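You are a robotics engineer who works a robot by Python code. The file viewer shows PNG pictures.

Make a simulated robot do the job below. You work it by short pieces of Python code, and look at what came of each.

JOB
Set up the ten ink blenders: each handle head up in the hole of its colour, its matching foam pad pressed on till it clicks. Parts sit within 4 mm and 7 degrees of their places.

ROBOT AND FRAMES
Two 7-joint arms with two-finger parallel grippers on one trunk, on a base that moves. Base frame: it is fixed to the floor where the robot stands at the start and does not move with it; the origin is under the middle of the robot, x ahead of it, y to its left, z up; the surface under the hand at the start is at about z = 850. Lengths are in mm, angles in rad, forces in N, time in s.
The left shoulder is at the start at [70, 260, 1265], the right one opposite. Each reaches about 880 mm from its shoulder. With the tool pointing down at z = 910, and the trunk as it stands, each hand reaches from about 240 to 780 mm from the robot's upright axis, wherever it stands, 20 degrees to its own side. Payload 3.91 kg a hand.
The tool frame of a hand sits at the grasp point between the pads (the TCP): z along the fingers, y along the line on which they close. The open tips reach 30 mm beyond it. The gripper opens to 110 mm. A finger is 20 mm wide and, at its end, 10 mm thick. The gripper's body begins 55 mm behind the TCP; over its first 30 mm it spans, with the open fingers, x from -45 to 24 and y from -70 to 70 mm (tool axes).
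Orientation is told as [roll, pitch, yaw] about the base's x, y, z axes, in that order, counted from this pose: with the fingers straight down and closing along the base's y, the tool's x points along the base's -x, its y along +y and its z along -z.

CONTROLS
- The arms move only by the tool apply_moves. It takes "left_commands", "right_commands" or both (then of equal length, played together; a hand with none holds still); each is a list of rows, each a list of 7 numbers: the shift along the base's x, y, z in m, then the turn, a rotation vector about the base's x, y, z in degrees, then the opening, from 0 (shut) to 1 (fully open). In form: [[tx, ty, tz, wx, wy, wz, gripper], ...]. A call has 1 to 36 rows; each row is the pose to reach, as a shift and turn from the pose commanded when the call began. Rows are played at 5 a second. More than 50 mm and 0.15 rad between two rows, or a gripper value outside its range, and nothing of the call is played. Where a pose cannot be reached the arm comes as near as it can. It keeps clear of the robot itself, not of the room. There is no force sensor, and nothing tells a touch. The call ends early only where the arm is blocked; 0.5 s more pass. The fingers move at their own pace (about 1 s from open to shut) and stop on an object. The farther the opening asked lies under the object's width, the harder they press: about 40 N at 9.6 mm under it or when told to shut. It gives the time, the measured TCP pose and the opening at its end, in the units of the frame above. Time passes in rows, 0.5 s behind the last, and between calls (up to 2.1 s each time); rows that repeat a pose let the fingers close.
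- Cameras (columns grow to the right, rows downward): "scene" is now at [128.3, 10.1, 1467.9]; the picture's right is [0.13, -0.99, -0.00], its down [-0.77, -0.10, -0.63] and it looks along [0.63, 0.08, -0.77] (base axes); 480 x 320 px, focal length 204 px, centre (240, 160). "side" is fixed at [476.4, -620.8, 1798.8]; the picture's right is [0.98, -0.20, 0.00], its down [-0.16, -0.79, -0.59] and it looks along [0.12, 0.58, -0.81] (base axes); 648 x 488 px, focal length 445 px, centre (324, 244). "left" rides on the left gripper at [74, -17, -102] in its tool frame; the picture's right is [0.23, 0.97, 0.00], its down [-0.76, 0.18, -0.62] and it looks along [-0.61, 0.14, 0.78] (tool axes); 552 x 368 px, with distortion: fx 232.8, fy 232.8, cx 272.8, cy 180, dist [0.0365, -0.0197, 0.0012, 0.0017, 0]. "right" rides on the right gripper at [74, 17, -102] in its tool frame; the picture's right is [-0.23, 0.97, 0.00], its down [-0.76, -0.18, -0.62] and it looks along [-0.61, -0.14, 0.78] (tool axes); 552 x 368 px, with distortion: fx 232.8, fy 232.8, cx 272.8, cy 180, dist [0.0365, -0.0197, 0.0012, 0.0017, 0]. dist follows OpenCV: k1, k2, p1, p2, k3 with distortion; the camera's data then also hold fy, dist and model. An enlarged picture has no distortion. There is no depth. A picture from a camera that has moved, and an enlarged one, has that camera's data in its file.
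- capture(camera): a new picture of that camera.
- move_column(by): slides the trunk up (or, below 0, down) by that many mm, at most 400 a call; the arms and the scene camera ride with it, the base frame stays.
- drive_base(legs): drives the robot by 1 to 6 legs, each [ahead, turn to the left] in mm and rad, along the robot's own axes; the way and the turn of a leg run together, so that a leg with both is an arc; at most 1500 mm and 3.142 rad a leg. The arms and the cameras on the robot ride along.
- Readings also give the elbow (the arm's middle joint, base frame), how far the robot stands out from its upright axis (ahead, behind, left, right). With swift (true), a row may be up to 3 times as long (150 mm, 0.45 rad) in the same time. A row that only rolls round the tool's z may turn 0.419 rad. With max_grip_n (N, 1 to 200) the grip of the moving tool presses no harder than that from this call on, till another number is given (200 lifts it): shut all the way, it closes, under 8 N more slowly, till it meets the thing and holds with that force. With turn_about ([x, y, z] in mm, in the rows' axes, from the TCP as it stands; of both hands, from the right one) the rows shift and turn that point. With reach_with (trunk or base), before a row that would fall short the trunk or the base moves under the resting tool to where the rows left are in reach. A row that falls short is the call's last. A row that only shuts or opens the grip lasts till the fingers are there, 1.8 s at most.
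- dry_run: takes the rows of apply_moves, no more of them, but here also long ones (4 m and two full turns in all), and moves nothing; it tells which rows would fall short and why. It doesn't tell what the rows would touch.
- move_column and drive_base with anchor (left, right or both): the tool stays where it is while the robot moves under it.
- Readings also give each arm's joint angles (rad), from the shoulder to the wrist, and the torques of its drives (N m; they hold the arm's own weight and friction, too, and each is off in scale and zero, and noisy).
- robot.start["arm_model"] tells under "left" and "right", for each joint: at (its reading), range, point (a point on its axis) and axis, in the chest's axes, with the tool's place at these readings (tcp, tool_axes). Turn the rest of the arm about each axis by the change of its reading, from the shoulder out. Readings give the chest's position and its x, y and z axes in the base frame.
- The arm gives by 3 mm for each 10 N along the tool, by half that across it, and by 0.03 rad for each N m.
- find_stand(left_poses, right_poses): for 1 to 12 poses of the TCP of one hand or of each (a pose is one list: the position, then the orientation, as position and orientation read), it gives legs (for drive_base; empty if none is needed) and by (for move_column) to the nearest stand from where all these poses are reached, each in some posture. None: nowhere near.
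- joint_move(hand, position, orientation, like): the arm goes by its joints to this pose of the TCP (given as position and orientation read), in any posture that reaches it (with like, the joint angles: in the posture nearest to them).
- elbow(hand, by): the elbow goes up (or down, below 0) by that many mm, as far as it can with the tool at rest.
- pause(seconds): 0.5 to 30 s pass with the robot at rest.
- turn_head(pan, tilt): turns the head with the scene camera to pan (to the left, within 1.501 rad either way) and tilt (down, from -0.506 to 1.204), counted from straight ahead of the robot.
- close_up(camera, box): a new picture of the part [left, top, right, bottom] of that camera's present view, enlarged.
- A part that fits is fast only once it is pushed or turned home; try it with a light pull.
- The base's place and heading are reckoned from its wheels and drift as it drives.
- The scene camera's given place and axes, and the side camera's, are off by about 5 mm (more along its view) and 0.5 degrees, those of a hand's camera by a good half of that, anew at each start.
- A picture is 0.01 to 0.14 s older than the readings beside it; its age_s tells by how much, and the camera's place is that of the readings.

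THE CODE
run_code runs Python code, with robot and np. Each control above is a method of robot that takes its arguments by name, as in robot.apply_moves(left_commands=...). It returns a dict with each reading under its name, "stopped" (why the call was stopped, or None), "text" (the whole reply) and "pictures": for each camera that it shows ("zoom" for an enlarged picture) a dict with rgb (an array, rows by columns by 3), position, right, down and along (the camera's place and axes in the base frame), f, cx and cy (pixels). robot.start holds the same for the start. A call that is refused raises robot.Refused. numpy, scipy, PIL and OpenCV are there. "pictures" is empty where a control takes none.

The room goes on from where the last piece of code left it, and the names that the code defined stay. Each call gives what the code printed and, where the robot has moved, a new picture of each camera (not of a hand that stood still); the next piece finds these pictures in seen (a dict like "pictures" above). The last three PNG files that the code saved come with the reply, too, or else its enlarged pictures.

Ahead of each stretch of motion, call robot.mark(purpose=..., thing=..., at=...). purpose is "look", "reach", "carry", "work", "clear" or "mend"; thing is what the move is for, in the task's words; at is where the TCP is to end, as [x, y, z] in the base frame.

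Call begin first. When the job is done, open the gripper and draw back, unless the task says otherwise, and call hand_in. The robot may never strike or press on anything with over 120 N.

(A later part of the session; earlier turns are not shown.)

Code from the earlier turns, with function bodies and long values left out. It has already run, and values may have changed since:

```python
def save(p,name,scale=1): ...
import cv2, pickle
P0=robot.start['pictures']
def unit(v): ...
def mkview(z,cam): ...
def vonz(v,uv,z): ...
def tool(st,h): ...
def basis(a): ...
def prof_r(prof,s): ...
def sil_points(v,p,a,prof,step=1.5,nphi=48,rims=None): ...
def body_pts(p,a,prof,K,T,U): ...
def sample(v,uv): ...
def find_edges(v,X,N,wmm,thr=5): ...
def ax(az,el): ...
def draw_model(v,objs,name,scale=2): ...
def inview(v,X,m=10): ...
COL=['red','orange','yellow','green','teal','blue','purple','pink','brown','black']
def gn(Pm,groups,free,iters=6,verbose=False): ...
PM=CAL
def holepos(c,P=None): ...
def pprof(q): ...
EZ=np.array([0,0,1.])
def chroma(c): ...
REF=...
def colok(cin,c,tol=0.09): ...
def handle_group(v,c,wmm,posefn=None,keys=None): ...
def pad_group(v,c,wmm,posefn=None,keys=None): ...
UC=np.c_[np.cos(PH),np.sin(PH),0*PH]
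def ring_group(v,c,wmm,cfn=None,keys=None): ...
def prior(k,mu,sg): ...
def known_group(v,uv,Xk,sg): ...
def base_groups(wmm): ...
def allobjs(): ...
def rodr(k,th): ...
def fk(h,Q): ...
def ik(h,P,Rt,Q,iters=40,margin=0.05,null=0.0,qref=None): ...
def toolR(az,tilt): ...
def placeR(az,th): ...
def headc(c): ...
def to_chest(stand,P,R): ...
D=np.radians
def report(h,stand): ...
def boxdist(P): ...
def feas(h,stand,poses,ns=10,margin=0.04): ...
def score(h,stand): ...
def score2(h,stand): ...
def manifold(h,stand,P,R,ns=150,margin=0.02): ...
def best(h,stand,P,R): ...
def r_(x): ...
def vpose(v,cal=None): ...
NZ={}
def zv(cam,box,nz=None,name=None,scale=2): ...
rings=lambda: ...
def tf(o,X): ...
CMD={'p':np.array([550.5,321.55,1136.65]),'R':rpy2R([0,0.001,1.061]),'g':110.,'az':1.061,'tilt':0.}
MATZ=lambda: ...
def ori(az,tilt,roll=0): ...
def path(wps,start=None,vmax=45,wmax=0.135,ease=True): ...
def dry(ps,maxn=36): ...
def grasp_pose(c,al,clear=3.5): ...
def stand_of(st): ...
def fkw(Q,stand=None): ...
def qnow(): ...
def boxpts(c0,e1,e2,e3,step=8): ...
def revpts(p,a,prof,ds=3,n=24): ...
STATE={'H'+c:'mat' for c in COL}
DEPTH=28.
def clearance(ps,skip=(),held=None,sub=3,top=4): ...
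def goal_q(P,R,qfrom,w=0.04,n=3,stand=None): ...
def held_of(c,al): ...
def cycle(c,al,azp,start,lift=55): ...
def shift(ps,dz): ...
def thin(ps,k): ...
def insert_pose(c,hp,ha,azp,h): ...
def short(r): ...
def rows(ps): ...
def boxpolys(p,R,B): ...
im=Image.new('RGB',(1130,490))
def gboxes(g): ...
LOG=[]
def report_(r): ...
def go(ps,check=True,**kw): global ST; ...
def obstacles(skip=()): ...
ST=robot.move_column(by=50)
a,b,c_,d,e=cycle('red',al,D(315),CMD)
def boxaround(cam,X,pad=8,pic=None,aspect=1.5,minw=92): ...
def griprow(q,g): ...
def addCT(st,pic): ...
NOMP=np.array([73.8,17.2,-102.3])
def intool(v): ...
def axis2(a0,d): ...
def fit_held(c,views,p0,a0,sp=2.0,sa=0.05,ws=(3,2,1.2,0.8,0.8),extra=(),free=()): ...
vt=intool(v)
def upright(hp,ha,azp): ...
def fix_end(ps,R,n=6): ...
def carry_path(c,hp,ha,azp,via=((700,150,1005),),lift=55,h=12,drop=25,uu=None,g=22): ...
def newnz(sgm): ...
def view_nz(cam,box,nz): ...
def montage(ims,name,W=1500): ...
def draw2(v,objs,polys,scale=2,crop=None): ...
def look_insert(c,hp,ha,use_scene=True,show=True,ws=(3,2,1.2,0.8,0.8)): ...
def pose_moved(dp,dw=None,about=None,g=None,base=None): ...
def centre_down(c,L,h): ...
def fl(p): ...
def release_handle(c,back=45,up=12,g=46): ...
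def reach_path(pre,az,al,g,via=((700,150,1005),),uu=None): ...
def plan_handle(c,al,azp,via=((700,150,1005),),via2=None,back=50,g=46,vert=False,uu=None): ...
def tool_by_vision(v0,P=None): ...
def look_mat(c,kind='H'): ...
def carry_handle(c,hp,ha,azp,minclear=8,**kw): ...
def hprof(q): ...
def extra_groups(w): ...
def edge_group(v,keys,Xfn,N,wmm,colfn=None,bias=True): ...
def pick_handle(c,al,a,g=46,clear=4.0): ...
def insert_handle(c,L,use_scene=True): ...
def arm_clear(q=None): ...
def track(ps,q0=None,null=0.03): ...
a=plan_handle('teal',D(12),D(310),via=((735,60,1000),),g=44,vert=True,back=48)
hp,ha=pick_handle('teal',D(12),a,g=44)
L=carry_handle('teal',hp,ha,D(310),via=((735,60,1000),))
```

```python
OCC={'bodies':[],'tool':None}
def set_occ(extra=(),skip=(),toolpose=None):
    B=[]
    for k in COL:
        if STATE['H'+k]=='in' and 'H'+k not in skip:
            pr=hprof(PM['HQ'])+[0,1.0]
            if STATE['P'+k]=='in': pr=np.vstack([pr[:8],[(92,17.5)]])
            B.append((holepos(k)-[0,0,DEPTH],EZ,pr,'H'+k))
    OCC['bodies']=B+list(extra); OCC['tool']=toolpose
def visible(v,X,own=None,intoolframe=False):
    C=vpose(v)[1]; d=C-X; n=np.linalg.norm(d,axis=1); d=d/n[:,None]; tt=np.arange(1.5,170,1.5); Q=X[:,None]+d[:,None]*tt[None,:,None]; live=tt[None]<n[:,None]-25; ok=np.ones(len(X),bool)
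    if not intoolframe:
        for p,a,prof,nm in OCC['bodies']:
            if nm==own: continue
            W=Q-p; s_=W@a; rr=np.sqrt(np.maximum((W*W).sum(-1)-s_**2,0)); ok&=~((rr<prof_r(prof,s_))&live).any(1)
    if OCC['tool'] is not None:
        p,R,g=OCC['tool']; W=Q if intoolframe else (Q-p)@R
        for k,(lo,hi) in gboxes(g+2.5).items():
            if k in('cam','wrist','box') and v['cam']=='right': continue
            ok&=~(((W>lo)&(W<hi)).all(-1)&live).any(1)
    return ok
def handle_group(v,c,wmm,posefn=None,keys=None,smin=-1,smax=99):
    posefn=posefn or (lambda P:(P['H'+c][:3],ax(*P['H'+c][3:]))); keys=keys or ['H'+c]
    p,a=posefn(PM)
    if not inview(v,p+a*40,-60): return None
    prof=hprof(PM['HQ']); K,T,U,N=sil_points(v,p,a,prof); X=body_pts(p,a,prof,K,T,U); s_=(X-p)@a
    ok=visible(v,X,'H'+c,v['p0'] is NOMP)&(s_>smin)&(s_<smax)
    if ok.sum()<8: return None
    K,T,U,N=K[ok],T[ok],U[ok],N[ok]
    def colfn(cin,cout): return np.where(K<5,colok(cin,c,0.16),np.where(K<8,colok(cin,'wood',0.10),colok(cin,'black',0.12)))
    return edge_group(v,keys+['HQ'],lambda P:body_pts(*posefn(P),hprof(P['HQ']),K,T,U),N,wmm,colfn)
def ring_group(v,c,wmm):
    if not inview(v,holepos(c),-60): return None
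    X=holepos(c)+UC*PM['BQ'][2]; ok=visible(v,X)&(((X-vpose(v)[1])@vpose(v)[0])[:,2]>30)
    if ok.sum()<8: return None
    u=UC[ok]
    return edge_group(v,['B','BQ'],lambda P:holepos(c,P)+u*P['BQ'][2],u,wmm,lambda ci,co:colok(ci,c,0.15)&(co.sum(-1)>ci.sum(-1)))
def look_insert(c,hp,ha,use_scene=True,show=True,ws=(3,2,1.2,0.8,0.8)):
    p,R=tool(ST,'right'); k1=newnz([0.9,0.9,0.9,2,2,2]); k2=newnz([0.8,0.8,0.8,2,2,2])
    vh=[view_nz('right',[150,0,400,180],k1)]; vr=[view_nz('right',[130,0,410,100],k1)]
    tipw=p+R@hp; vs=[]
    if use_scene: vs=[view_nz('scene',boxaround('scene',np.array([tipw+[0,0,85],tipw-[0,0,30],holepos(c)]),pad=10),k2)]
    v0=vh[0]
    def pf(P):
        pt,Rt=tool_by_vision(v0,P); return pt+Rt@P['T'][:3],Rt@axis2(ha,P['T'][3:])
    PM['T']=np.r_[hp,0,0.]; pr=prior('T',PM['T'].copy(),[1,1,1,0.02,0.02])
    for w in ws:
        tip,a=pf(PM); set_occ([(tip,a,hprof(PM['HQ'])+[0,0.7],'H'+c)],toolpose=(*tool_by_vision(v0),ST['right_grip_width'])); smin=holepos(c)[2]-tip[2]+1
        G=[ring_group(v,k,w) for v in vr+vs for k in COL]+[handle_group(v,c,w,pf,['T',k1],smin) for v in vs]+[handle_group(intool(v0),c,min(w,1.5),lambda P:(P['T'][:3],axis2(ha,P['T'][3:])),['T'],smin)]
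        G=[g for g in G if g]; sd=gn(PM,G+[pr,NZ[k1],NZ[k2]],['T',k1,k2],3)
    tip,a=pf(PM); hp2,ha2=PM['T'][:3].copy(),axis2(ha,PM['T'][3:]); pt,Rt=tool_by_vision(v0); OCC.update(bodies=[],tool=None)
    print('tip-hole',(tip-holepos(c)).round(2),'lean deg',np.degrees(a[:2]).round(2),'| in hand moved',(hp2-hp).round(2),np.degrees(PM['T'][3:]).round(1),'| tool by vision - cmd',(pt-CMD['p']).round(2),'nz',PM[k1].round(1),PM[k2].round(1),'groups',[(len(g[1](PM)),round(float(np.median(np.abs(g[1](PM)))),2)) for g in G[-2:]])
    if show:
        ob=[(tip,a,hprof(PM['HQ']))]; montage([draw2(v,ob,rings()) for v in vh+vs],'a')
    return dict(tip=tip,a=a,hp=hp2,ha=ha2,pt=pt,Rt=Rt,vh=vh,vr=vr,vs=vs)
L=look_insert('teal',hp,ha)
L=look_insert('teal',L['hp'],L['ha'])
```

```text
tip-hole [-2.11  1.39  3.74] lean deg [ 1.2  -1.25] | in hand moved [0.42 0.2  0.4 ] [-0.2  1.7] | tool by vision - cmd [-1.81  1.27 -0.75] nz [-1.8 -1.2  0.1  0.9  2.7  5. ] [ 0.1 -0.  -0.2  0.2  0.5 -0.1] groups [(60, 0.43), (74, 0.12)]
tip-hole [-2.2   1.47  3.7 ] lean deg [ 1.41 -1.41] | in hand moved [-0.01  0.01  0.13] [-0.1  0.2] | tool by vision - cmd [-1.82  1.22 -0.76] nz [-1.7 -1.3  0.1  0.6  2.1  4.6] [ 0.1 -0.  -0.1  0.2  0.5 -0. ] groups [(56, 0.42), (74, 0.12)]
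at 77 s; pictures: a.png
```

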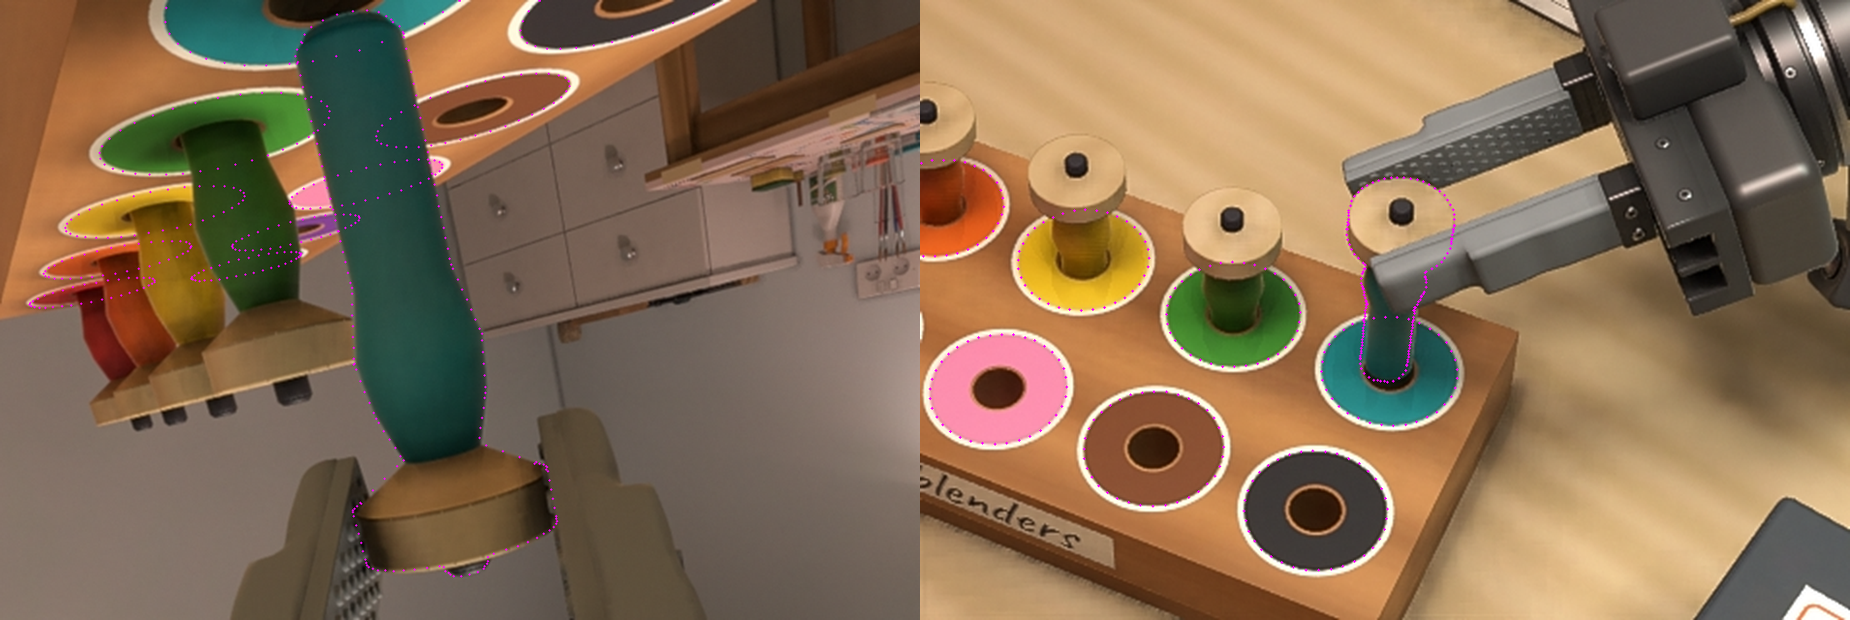

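```python
def insert_handle(c,L,use_scene=True,hs=(2.5,-1,-5)):
    go([centre_down(c,L,h) for h in hs])
    L=look_insert(c,L['hp'],L['ha'],use_scene,ws=(2,1.2,0.8)); e=L['tip']-holepos(c)
    assert e[2]<-2.5 and np.hypot(*e[:2])<1.3,e
    L['tip'][:2]=holepos(c)[:2]+0.7*e[:2]
    ps=[centre_down(c,L,h) for h in (-13,-22,-27,-29.5)]; cl=clearance(ps,top=2); print(cl); assert cl[0][0]>6
    go(ps)
    L=look_insert(c,L['hp'],L['ha'],use_scene,ws=(2,1.2,0.8)); e=L['tip']-holepos(c)
    assert e[2]<-26.5,e
    return L
L=insert_handle('teal',L,hs=(3.2,2,-1,-5))
r=release_handle('teal')
```

```text
t 78.6 stopped None | p [603.1 303.  967.6] err [-2.  -0.2  2.6] [ 7. -1.  1.] grip 30.7 | q [ 1.11  1.21 -1.85  1.58  0.05  0.71  0.99] elbow [ 675.  -62. 1235.] chest 1316.7
tip-hole [ 0.47  0.1  -2.33] lean deg [-0.11 -0.2 ] | in hand moved [-0.09 -0.05  0.14] [ 0. -0.] | tool by vision - cmd [-1.39  0.85  1.85] nz [-0.3  0.2 -0.1  2.1 -1.4  0.6] [ 0.1 -0.1 -0.1  0.2  0.2 -0.1] groups [(45, 0.24), (65, 0.11)]
Traceback (most recent call last):
  File "code49", line 12, in <module>
    L=insert_handle('teal',L,hs=(3.2,2,-1,-5))
  File "code49", line 5, in insert_handle
    assert e[2]<-2.5 and np.hypot(*e[:2])<1.3,e
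           ^^^^^^^^^^^^^^^^^^^^^^^^^^^^^^^^^^
AssertionError: [ 0.47   0.104 -2.328]
at 79 s; pictures: scene, right, side, a.png
```

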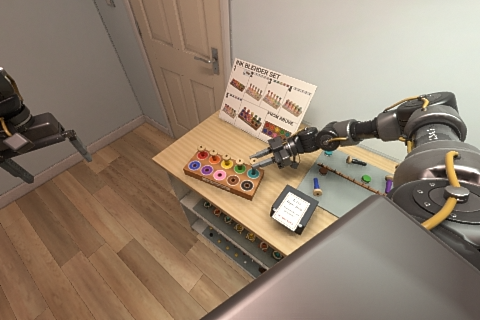

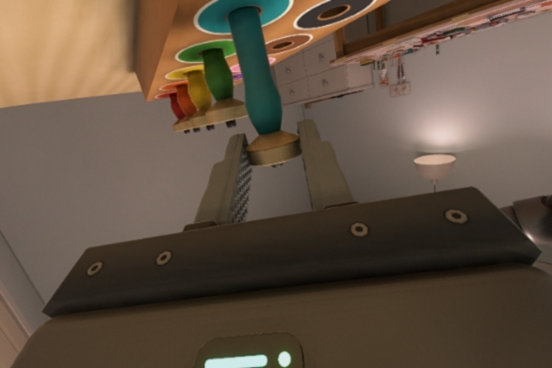

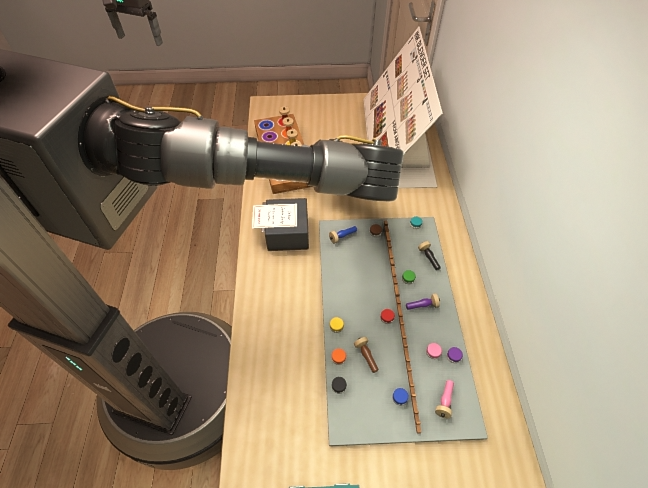

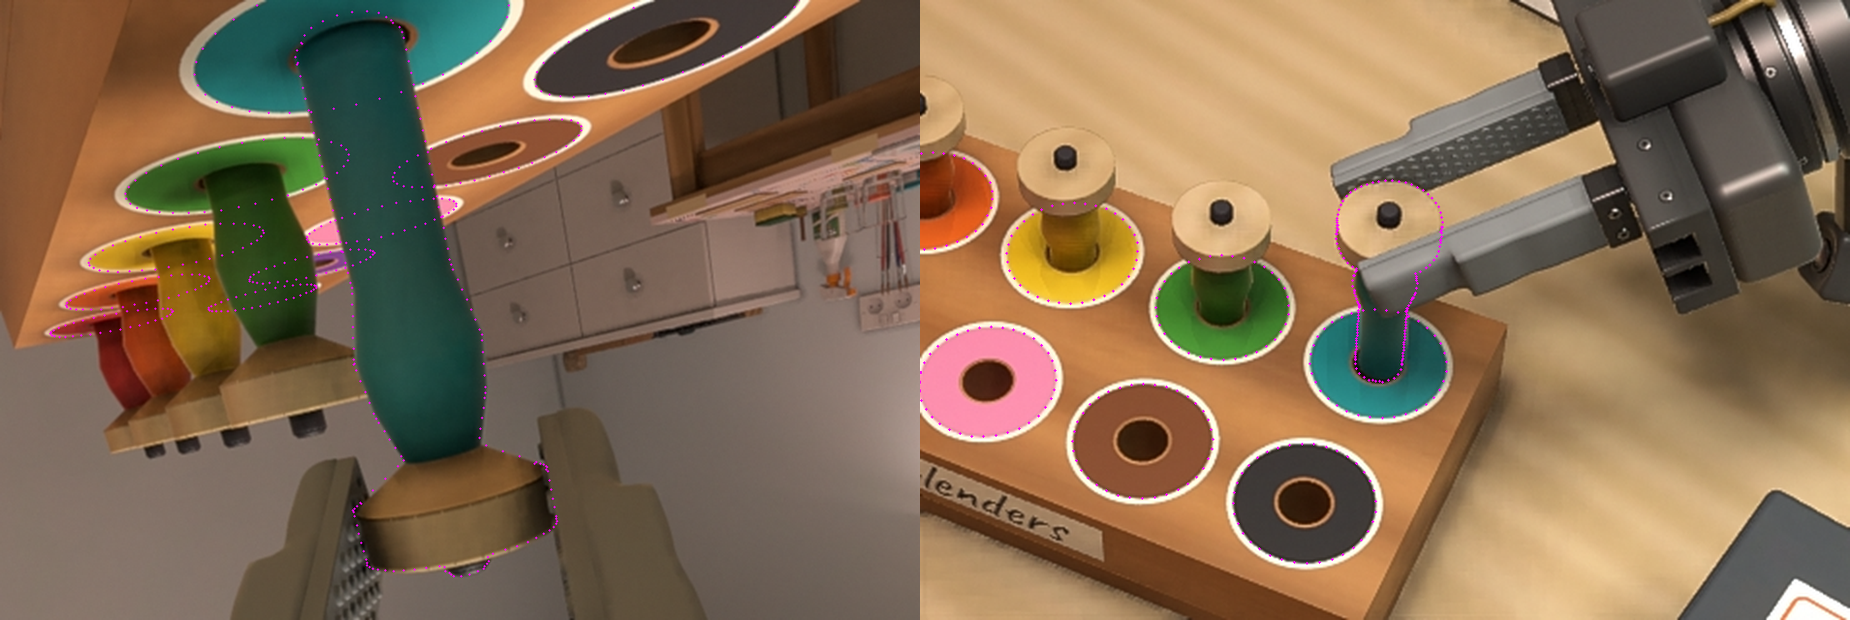

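```python
print(LOG[-2]['tau'],LOG[-1]['tau'])
L=look_insert('teal',hp,L['ha'],show=False); L=look_insert('teal',L['hp'],L['ha'],show=False)
L=insert_handle('teal',L,hs=(-5,-9))
r=release_handle('teal')
```

```text
[16.21  8.78  8.74  0.73  1.61  0.39  0.16] [12.69  8.58  6.05 -1.    0.9  -0.16  0.2 ]
tip-hole [ 0.58  0.08 -2.29] lean deg [-0.16 -0.21] | in hand moved [0.32 0.15 0.64] [ 0.1 -0.1] | tool by vision - cmd [-1.32  0.87  1.88] nz [-0.4  0.3 -0.1  2.3 -1.7  0.7] [ 0.1 -0.1 -0.1  0.2  0.2 -0.1] groups [(44, 0.22), (66, 0.11)]
tip-hole [ 0.4   0.31 -2.24] lean deg [-0.13 -0.3 ] | in hand moved [-0.15 -0.02  0.24] [0.  0.1] | tool by vision - cmd [-1.33  0.86  1.87] nz [-0.4  0.3 -0.1  2.2 -1.6  0.6] [ 0.  -0.1 -0.1  0.2  0.2 -0.1] groups [(43, 0.21), (66, 0.09)]
t 79.4 stopped None | p [603.4 303.2 958.4] err [-1.5 -0.1  0.1] [ 3.  2. -0.] grip 30.7 | q [ 1.09  1.2  -1.85  1.56  0.06  0.72  0.99] elbow [ 675.  -63. 1232.] chest 1316.6
tip-hole [ -0.67   0.15 -10.95] lean deg [ 0.71 -0.32] | in hand moved [-0.31 -0.03  0.88] [-0.   0.7] | tool by vision - cmd [-1.1   0.56 -0.05] nz [ 0.2  0.5  0.7  1.9 -0.7  1.3] [ 0.  -0.  -0.2  0.1  0.  -0.1] groups [(42, 0.21), (62, 0.11)]
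[(19.7, ('tip-', 'Hgreen'), 3), (22.5, ('cam', 'mat'), 3)]
t 80.5 stopped None | p [602.5 303.7 941.3] err [-1.9  0.1  1.3] [ 2. -3. -3.] grip 30.7 | q [ 1.06  1.17 -1.85  1.52  0.07  0.71  0.97] elbow [ 674.  -58. 1224.] chest 1315.7
tip-hole [ -0.64   1.3  -28.38] lean deg [ 0.6  -1.02] | in hand moved [0.23 0.34 0.03] [-0.1  1.4] | tool by vision - cmd [-1.83  2.    1.36] nz [ 0.1 -1.4  1.3  0.  -1.3 -0.1] [-0.  -0.1  0.2  0.3  0.2 -0.2] groups [(36, 0.3), (62, 0.16)]
release [(14.8, ('tip+', 'Hteal'), 0), (15.0, ('tip-', 'Hteal'), 0)]
t 82.2 stopped None | p [630.  271.5 969.7] err [-1.3 -0.2  1. ] [-3. -4. -1.] grip 46.1 | q [ 1.06  1.26 -1.82  1.52  0.08  0.83  0.97] elbow [ 672.  -84. 1240.] chest 1316.5
at 82 s; pictures: scene, right, side, a.png
```

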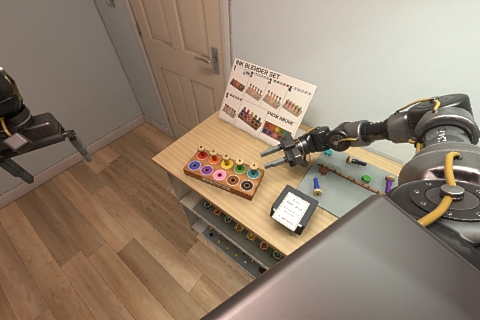

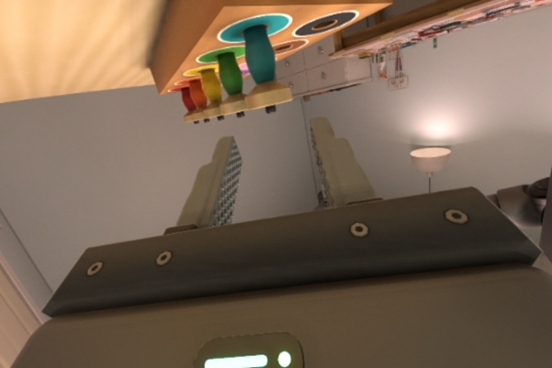

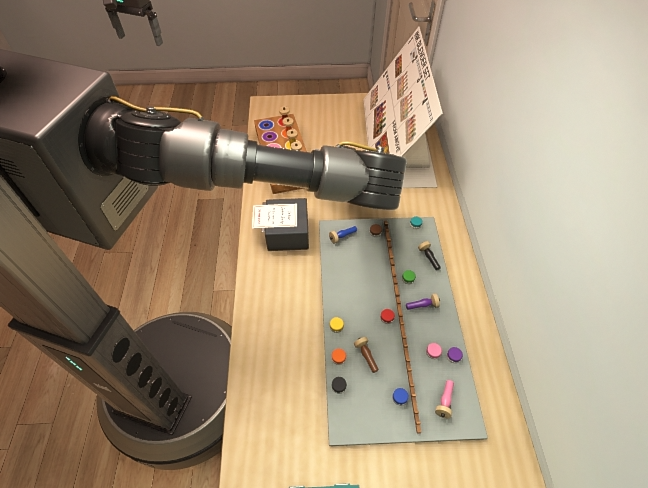

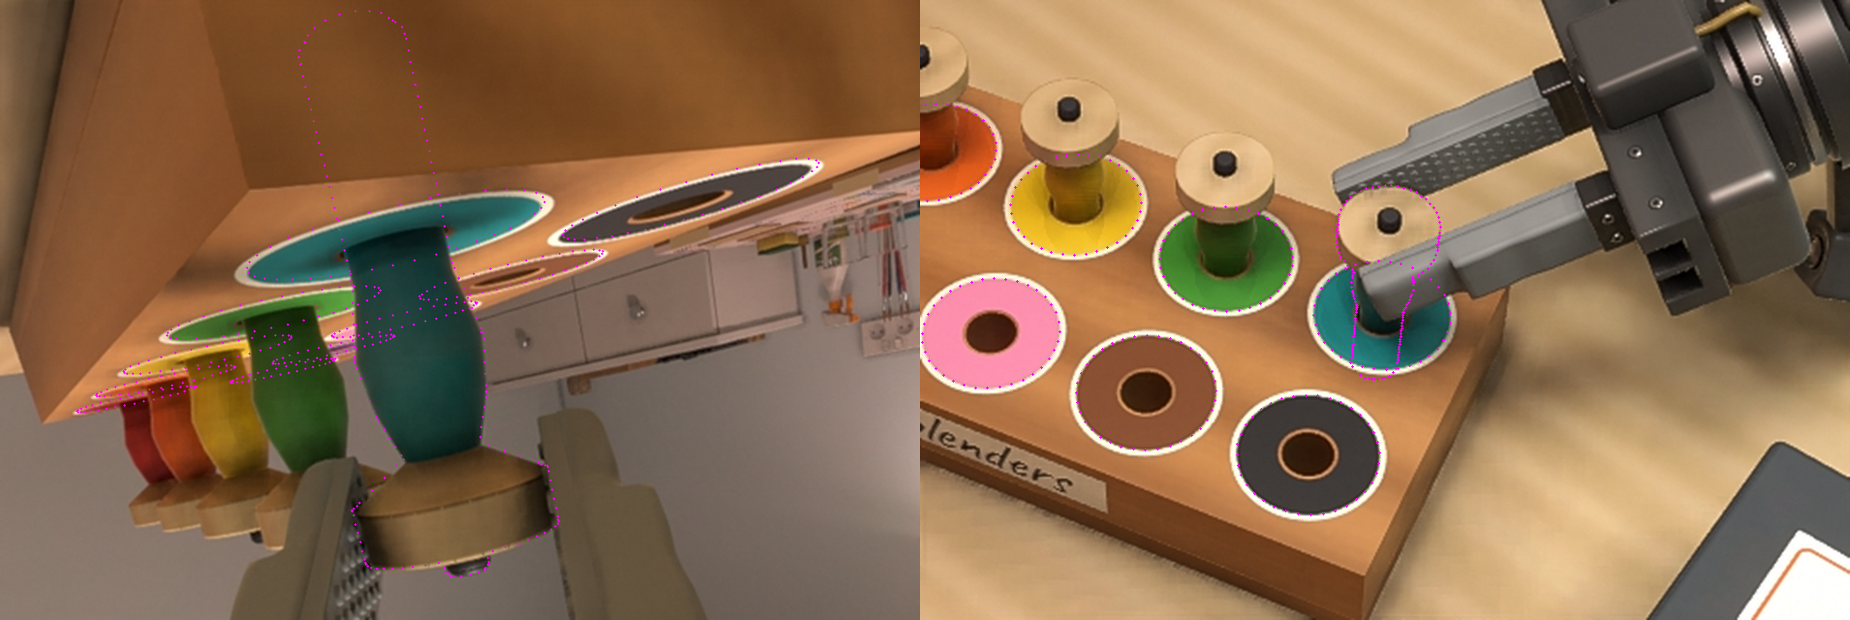

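```python
for c in COL: PM['S'+c]=np.array([0,0,-DEPTH,0,0.])
def spose(c): return lambda P:(holepos(c,P)+P['S'+c][:3]-28*np.r_[P['S'+c][3:],0],unit(np.r_[P['S'+c][3:],1]))
def sprior(c): return prior('S'+c,[0,0,-DEPTH,0,0],[0.4,0.4,2,0.03,0.03])
def stud_group(v,c,w,pf,keys):
    p,a=pf(PM)
    if not inview(v,p+78*a,0): return None
    q=PM['HQ']; prof=np.array([(q[8]+0.3,q[9]),(q[10]-0.8,q[9]),(q[10],q[9]-0.8)]); K,T,U,N=sil_points(v,p,a,prof,step=1.0,nphi=100)
    ok=visible(v,body_pts(p,a,prof,K,T,U),'H'+c)&~((K==0)&(T==0))
    if ok.sum()<8: return None
    K,T,U,N=K[ok],T[ok],U[ok],N[ok]
    return edge_group(v,keys,lambda P:body_pts(*pf(P),prof,K,T,U),N,w,lambda ci,co:(ci.sum(-1)<co.sum(-1)*0.7))
def survey(cs,hand=True,side=True):
    k1=newnz([0.9,0.9,0.9,2,2,2]); k2=newnz([0.8,0.8,0.8,2,2,2]); X=np.array([holepos(k)+[0,0,z] for k in COL for z in(0,65)])
    vs=[view_nz('scene',boxaround('scene',X,pad=8),k2)]
    if hand: vs.append(view_nz('right',[150,0,400,150],k1))
    if side: vs.append(zv('side',boxaround('side',X,pad=8)))
    B0=PM['B'].copy(); pb=prior('B',B0,[3,3,0.05,0.02])
    for w in (2.5,1.5,1.0,0.8):
        set_occ(toolpose=(*tool(ST,'right'),ST['right_grip_width']))
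        G=[ring_group(v,k,w) for v in vs for k in COL]+[handle_group(v,k,w,spose(k),['S'+k,'B'],29) for v in vs for k in cs]+[stud_group(v,k,w,spose(k),['S'+k,'B']) for v in vs for k in cs if STATE['P'+k]!='in']
        sd=gn(PM,[g for g in G if g]+[NZ[k1],NZ[k2],pb]+[sprior(k) for k in cs],[k1,k2,'B']+['S'+k for k in cs],3)
    print('holder moved',(PM['B']-B0).round(3),sd['B'],PM[k1].round(1),PM[k2].round(1))
    for k in cs: p,a=spose(k)(PM); print(k,'depth',PM['S'+k][2].round(2),'lean',np.degrees(PM['S'+k][3:]).round(1),'head top off',(p+75.8*a-holepos(k)).round(2))
    OCC.update(bodies=[],tool=None)
    montage([draw2(v,[(*spose(k)(PM),hprof(PM['HQ'])) for k in cs],rings()) for v in vs[:2]],'a'); return vs,B0
vs,B0=survey(COL[:5],side=False); PM['B']=B0
```

```text
holder moved [-0.913  1.05  -0.003 -0.   ] [0.749 0.689 0.05  0.001] [ 0.   1.  -0.3 -0.7 -1.3  1.2] [-0.4  0.  -0.2 -0.  -0.9  0.4]
red depth -28.55 lean [ 0.3 -0.4] head top off [ 0.12 -0.38 47.24]
orange depth -28.39 lean [-0.4 -0.7] head top off [-0.11 -0.5  47.4 ]
yellow depth -28.33 lean [-0.4 -0.7] head top off [-0.43 -0.63 47.46]
green depth -28.28 lean [-0.1 -0. ] head top off [-0.56 -0.27 47.52]
teal depth -28.15 lean [ 0.6 -0.7] head top off [ 0.49 -0.6  47.64]
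at 82 s; pictures: a.png
```

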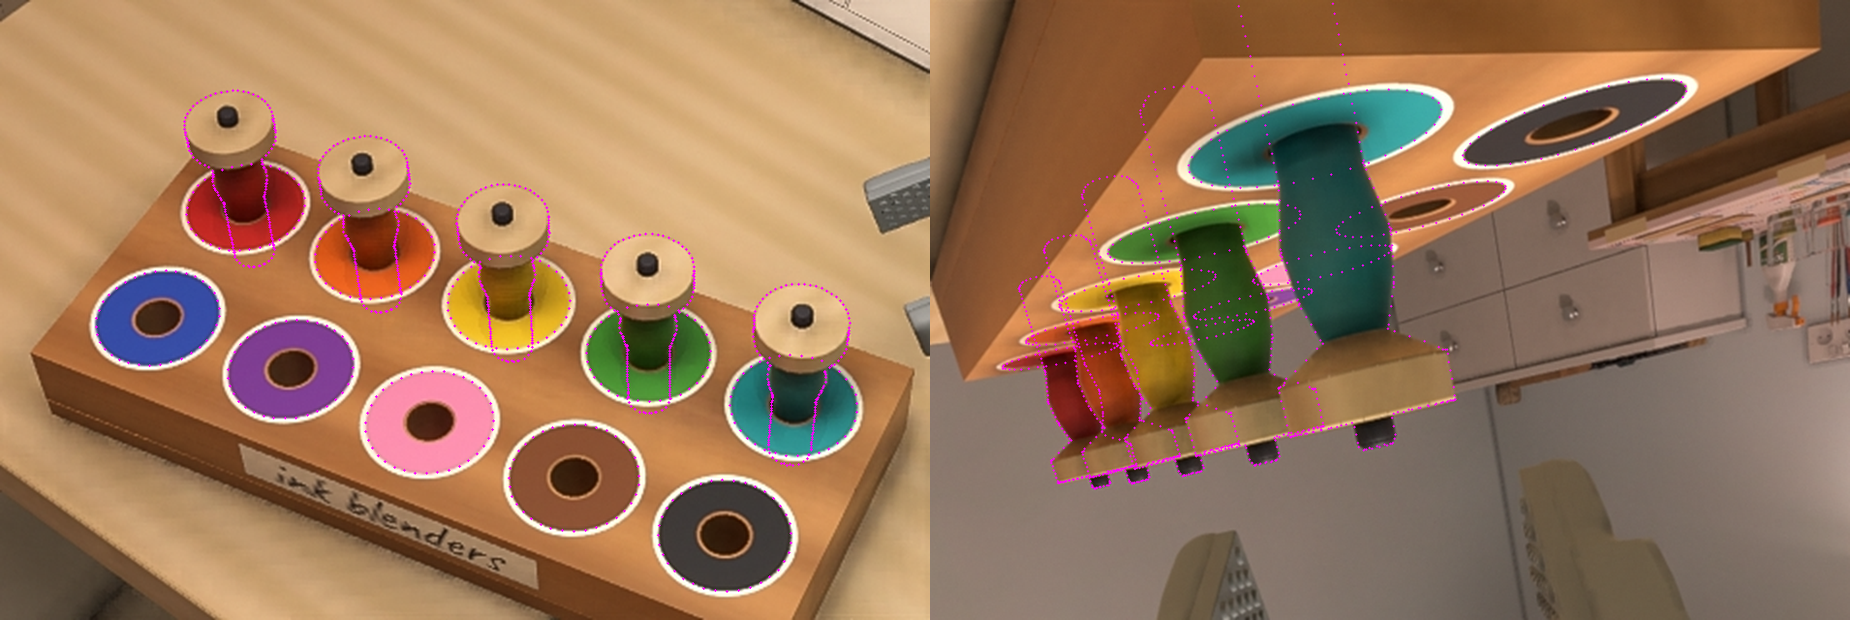

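```python
PADP=np.array([(-16,16.),(0,16.)])
def pad_grasp(c,clear=4.0): return np.r_[PM['P'+c],MATZ()+clear+30]
def head_top(c): p,a=spose(c)(PM); return p+PM['HQ'][8]*a
def pad_carry(c,pp,azp,via,h=9,lift=60,over=32,g=22,tilt=0):
    """pp: pad's top centre in the tool frame; ends with the pad's underside h over the head"""
    R=toolR(azp,tilt); pe=head_top(c)+[0,0,h+16]-R@pp; s0=CMD; P_=[s0['p']+[0,0,lift]]+[np.array(x,float) for x in via]+[pe+[0,0,over]]
    L_=np.r_[0,np.cumsum(np.linalg.norm(np.diff(np.array(P_)[:,:2],axis=0),axis=1))]; U=L_/L_[-1]
    return path([(p,s0['az']+(azp-s0['az'])*u,s0['tilt']+(tilt-s0['tilt'])*u,g) for p,u in zip(P_,U)]+[(pe,azp,tilt,g,25)])
def plan_pad(c,azk,azp,via=(),via2=((690,200,1010),),g=44,tilt=0,uu=None,back=45,quiet=False):
    R=toolR(azk,tilt); top=np.r_[PM['P'+c],PM['PQ'][0]]; pg=pad_pose(c,azk,tilt)
    a=reach_path(pg+[0,0,back],azk,tilt,g,via,uu); b=path([(pg,azk,tilt,g,18)],a[-1]); pp=R.T@(top-pg)
    keep=dict(CMD); CMD.update(b[-1]); cp=pad_carry(c,pp,azp,via2,tilt=tilt); CMD.update(keep)
    d=[dict(cp[-1],p=cp[-1]['p']-[0,0,17])]; e=[dict(cp[-1],p=cp[-1]['p']-[0,0,9],g=42.)]
    segs=[thin(a,2),b[-1:],cp[1:2]+thin(cp[2:],2),d]; print(c,len(a),len(cp),np.cumsum([len(s_) for s_ in segs]),short(dry(sum(segs,[]))))
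    print('   reach',clearance(a,top=2),'\n   pick',[x for x in clearance(b,skip=['P'+c],sub=0,top=5) if x[1][1]!='mat'][:2],'\n   carry',clearance(cp[2:-1],skip=['P'+c],held=(pp,R.T@EZ,PADP),sub=0,top=2),'\n   press',clearance(e+e,skip=['P'+c,'H'+c],sub=0,top=2))
    Q,er=track(a+b+cp); print('   q pick',Q[len(a)+len(b)-1].round(2),'q place',Q[-1].round(2),'err',er.max().round(1),'arm',arm_clear(Q[len(a)])[0])
    return a
def pad_pose(c,az,tilt,clear=4.0):
    R=toolR(az,tilt); cz=MATZ()+10; zc=30-(cz-MATZ()-clear-10*np.sin(abs(tilt)))/np.cos(tilt); return np.r_[PM['P'+c],cz]-zc*R[:,2]
for azk in (150,180,210):
    a=plan_pad('teal',D(azk),D(205),via=((720,170,1000),),via2=((740,190,1005),))
```

```text
teal 11 12 [ 6  7 13 14] OK every row is in reach
   reach [(33.0, ('tip-', 'Hteal'), 0), (33.5, ('tip+', 'Hteal'), 0)] 
   pick [(37.0, ('fing+', 'Hblack'), 1)] 
   carry [(15.9, ('held', 'Hteal'), 7), (21.1, ('tip-', 'Hteal'), 7)] 
   press [(10.4, ('tip-', 'Hgreen'), 0), (28.1, ('fing-', 'Hgreen'), 0)]
   q pick [ 1.43  1.12 -2.14  0.94 -0.95  0.34 -0.04] q place [ 1.69  0.78 -2.04  1.79 -1.18  0.    0.05] err 0.0 arm [('board', 85), ('wall', 93), ('printer', 288)]
teal 13 12 [ 7  8 14 15] OK every row is in reach
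   reach [(31.9, ('tip-', 'Hteal'), 0), (32.8, ('tip+', 'Hteal'), 0)] 
   pick [(38.2, ('fing+', 'Hblack'), 1)] 
   carry [(15.9, ('held', 'Hteal'), 7), (21.1, ('tip-', 'Hteal'), 7)] 
   press [(10.4, ('tip-', 'Hgreen'), 0), (28.1, ('fing-', 'Hgreen'), 0)]
   q pick [ 1.51  1.11 -2.31  0.98 -0.85  0.39 -0.48] q place [ 1.72  0.77 -2.09  1.79 -1.15  0.01  0.06] err 0.0 arm [('board', 85), ('wall', 93), ('printer', 289)]
teal 15 12 [ 8  9 15 16] OK every row is in reach
   reach [(31.2, ('tip-', 'Hteal'), 0), (32.3, ('tip+', 'Hteal'), 0)] 
   pick [(39.0, ('fing+', 'Hblack'), 1)] 
   carry [(15.9, ('held', 'Hteal'), 7), (21.1, ('tip-', 'Hteal'), 7)] 
   press [(10.4, ('tip-', 'Hgreen'), 0), (28.1, ('fing-', 'Hgreen'), 0)]
   q pick [ 1.54  1.1  -2.39  0.99 -0.81  0.41 -0.97] q place [ 1.71  0.77 -2.08  1.79 -1.15  0.01  0.05] err 0.0 arm [('board', 85), ('wall', 93), ('printer', 289)]
at 82 s; pictures: scene, side
```

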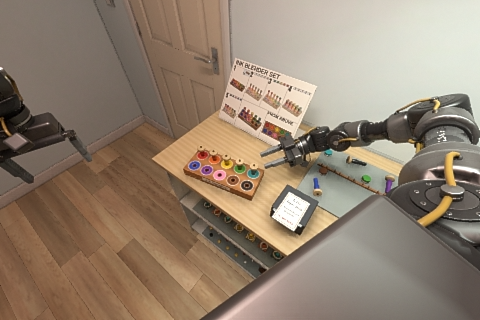

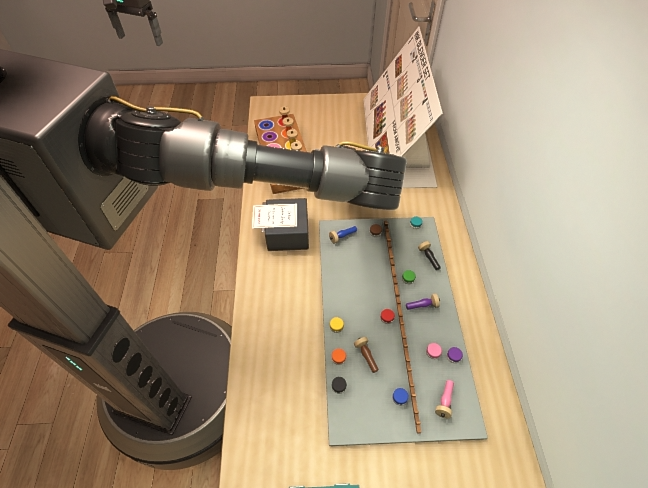

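```python
def pick_pad(c,azk,a,g=44,tilt=0,grip=22):
    pg=pad_pose(c,azk,tilt); robot.mark(purpose='reach',thing=c+' foam pad',at=fl(pg)); go(a)
    v,e=look_mat(c,'P')
    b=path([(pg-0.6*e,azk,tilt,g,16)]); go(b+[b[-1]]+griprow(b[-1],grip))
    assert 27<ST['right_grip_width']<33
    STATE['P'+c]='held'; R=toolR(azk,tilt); return v,R.T@(np.r_[PM['P'+c],PM['PQ'][0]]-pg),R.T@EZ
a=plan_pad('teal',D(160),D(205),via=((720,170,1000),),via2=((740,190,1005),))
v,pp,pa=pick_pad('teal',D(160),a); vp0=v
vt=intool(zv('right',[215,105,335,195])); print(pp,pa)
montage([draw2(v,[(np.r_[PM['Pteal'],PM['PQ'][0]],EZ,pprof(PM['PQ']))],[]),draw2(vt,[(pp,pa,pprof(PM['PQ']))],[])],'a')
```

```text
teal 11 12 [ 6  7 13 14] OK every row is in reach
   reach [(32.9, ('tip-', 'Hteal'), 0), (33.6, ('tip+', 'Hteal'), 0)] 
   pick [(36.5, ('fing+', 'Hblack'), 1)] 
   carry [(15.9, ('held', 'Hteal'), 7), (21.1, ('tip-', 'Hteal'), 7)] 
   press [(10.4, ('tip-', 'Hgreen'), 0), (28.1, ('fing-', 'Hgreen'), 0)]
   q pick [ 1.46  1.12 -2.21  0.96 -0.91  0.36 -0.18] q place [ 1.7   0.78 -2.06  1.79 -1.16  0.01  0.05] err 0.0 arm [('board', 85), ('wall', 93), ('printer', 288)]
t 85.0 stopped None | p [869.   88.5 939.1] err [-1.9  1.3  1.1] [1. 2. 1.] grip 43.9 | q [ 1.6   1.18 -2.16  1.03 -1.08  0.29 -0.24] elbow [ 687.  -37. 1302.] chest 1313.2
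look teal edges 12 median 0.64 tool by vision - cmd [-1.35  2.47  2.77] nz [-0.6 -0.1 -0.7  0.3 -0.  -0.9]
Traceback (most recent call last):
  File "code53", line 9, in <module>
    v,pp,pa=pick_pad('teal',D(160),a); vp0=v
            ~~~~~~~~^^^^^^^^^^^^^^^^^
  File "code53", line 4, in pick_pad
    v,e=look_mat(c,'P')
        ~~~~~~~~^^^^^^^
  File "code38", line 12, in look_mat
    assert len(r_)>30 and np.median(np.abs(r_))<0.3 and np.linalg.norm(pt-CMD['p'])<5
           ^^^^^^^^^^^^^^^^^^^^^^^^^^^^^^^^^^^^^^^^^^^^^^^^^^^^^^^^^^^^^^^^^^^^^^^^^^
AssertionError
at 85 s; pictures: scene, right, side, 277_zoom.png
```

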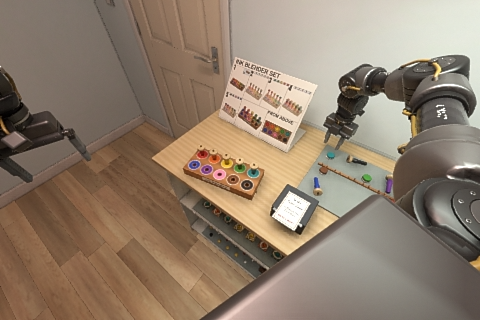

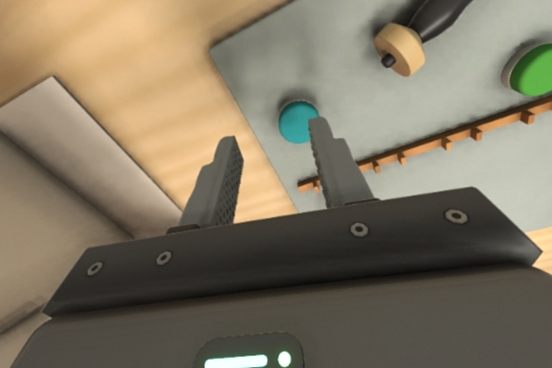

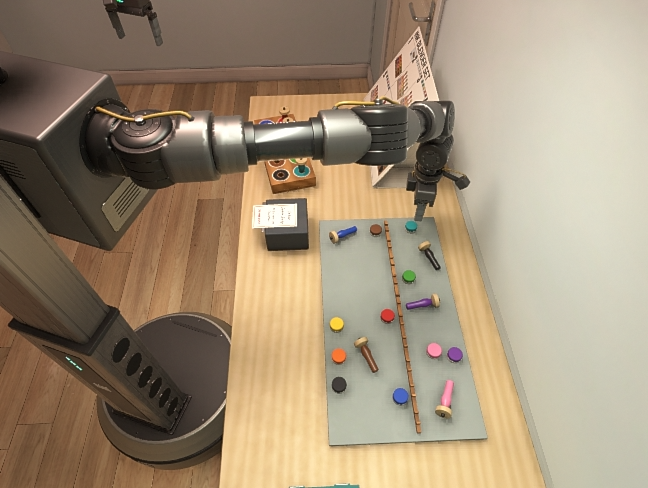

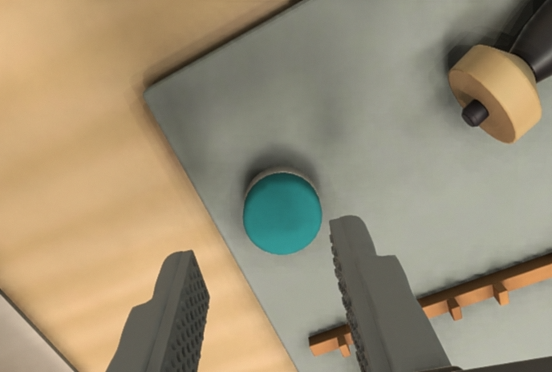

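```python
vsd=zv('side',[350,150,480,290]); vsc=zv('scene',[300,130,390,205]); k1=newnz([0.9,0.9,0.9,2,2,2]); vh=view_nz('right',[200,20,440,200],k1)
print('old',PM['Pteal'],'now',vonz(vsd,np.array([( (411-350)/130*648*130/186 ,0)]),875)[0][:0])
old=PM['Pteal'].copy(); Rv,pv=vpose(vh)
full=mkview(seen['right'],'right'); PM['Pteal']=vonz(full,(298.5,124),PM['PQ'][0])[0][:2]
set_occ(toolpose=(*tool(ST,'right'),ST['right_grip_width']))
def pad_group(v,c,wmm,posefn=None,keys=None):
    posefn=posefn or (lambda P:(np.r_[P['P'+c],P['PQ'][0]],EZ)); keys=keys or ['P'+c]
    p,a=posefn(PM)
    if not inview(v,p,-20): return None
    K,T,U,N=sil_points(v,p,a,pprof(PM['PQ'])); ok=visible(v,body_pts(p,a,pprof(PM['PQ']),K,T,U),'H'+c,v['p0'] is NOMP)
    if ok.sum()<8: return None
    K,T,U,N=K[ok],T[ok],U[ok],N[ok]
    return edge_group(v,keys+['PQ'],lambda P:body_pts(*posefn(P),pprof(P['PQ']),K,T,U),N,wmm,lambda ci,co:colok(ci,c,0.15)&(np.linalg.norm(chroma(ci)-chroma(co),axis=-1)+np.abs(np.log((ci.sum(-1)+15)/(co.sum(-1)+15)))*0.1>0.04))
for w in (4,2,1.2,0.8):
    G=[pad_group(x,'teal',w) for x in(vsd,vh)]+[handle_group(vh,'black',w)]; gn(PM,[g for g in G if g]+[NZ[k1]],['Pteal',k1],3)
print('teal pad',old,'->',PM['Pteal'],PM[k1].round(1),[np.median(np.abs(g[1](PM))).round(2) for g in G])
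matobjs=lambda:[o for o,k in zip(allobjs(),['H'+k for k in COL]+['P'+k for k in COL]) if STATE[k]=='mat']
montage([draw2(vsd,matobjs(),[]),draw2(vh,matobjs(),[])],'a')
vall=zv('side',[240,20,500,455]); 
d=np.abs(np.asarray(seen['side']['rgb'],float)-np.asarray(P0['side']['rgb'],float)); im=np.hstack([np.asarray(P0['side']['rgb'])[:,230:520],np.asarray(seen['side']['rgb'])[:,230:520],np.clip(d*3,0,255).astype(np.uint8)[:,230:520]]); save(im,'b.png',2)
zv('scene',[205,45,335,165],name='c');
```

```text
old [870.881  87.223] now []
Traceback (most recent call last):
  File "code54", line 17, in <module>
    print('teal pad',old,'->',PM['Pteal'],PM[k1].round(1),[np.median(np.abs(g[1](PM))).round(2) for g in G])
                                                                            ~^^^
TypeError: 'NoneType' object is not subscriptable
at 85 s; pictures: 279_zoom.png, 280_zoom.png, 281_zoom.png
```

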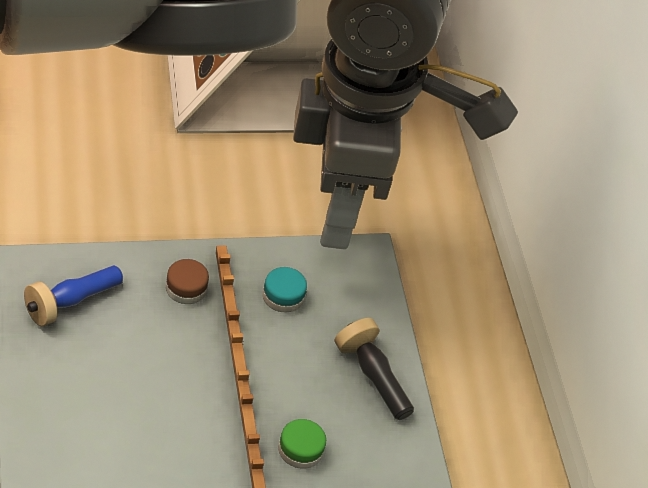

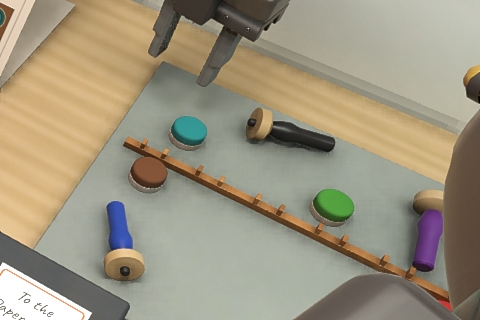

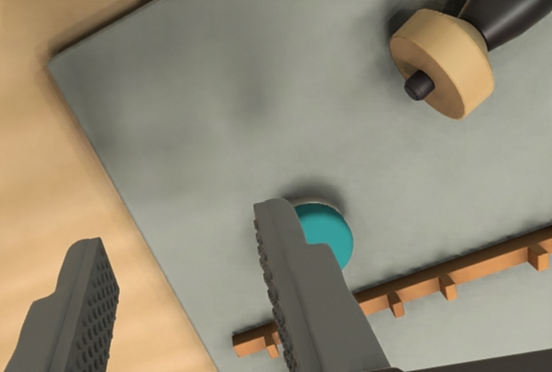

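```python
def blob(v,c,near=None):
    im=np.asarray(v['img']); m=(np.linalg.norm(chroma(im)-chroma(np.array(REF[c],float)),axis=-1)<0.08).astype(np.uint8)
    n,lab_,stt,cen=cv2.connectedComponentsWithStats(m); i=1+np.argmax(stt[1:,4]); return cen[i]+0.5
for i in range(3):
    vsd=zv('side',[370,200,450,260]); print(vonz(vsd,blob(vsd,'teal'),PM['PQ'][0]-4)[0].round(1))
vsc=zv('scene',[300,130,390,205]); print(vonz(vsc,blob(vsc,'teal'),PM['PQ'][0]-4)[0].round(1))
r=robot.capture(camera='side'); S1=r['pictures']['side']; print(r['text'])
d=np.abs(np.asarray(S1['rgb'],float)-np.asarray(P0['side']['rgb'],float)); im=np.hstack([np.asarray(P0['side']['rgb'])[:,230:520],np.asarray(S1['rgb'])[:,230:520],np.clip(d*3,0,255).astype(np.uint8)[:,230:520]]); save(im,'b.png',2)
save(vsd,'a.png')
```

```text
[828.5  60.4 871. ]
[828.5  60.4 871. ]
[828.5  60.4 871. ]
[829.1  58.2 871. ]
taken
at 85 s; pictures: b.png, a.png
```

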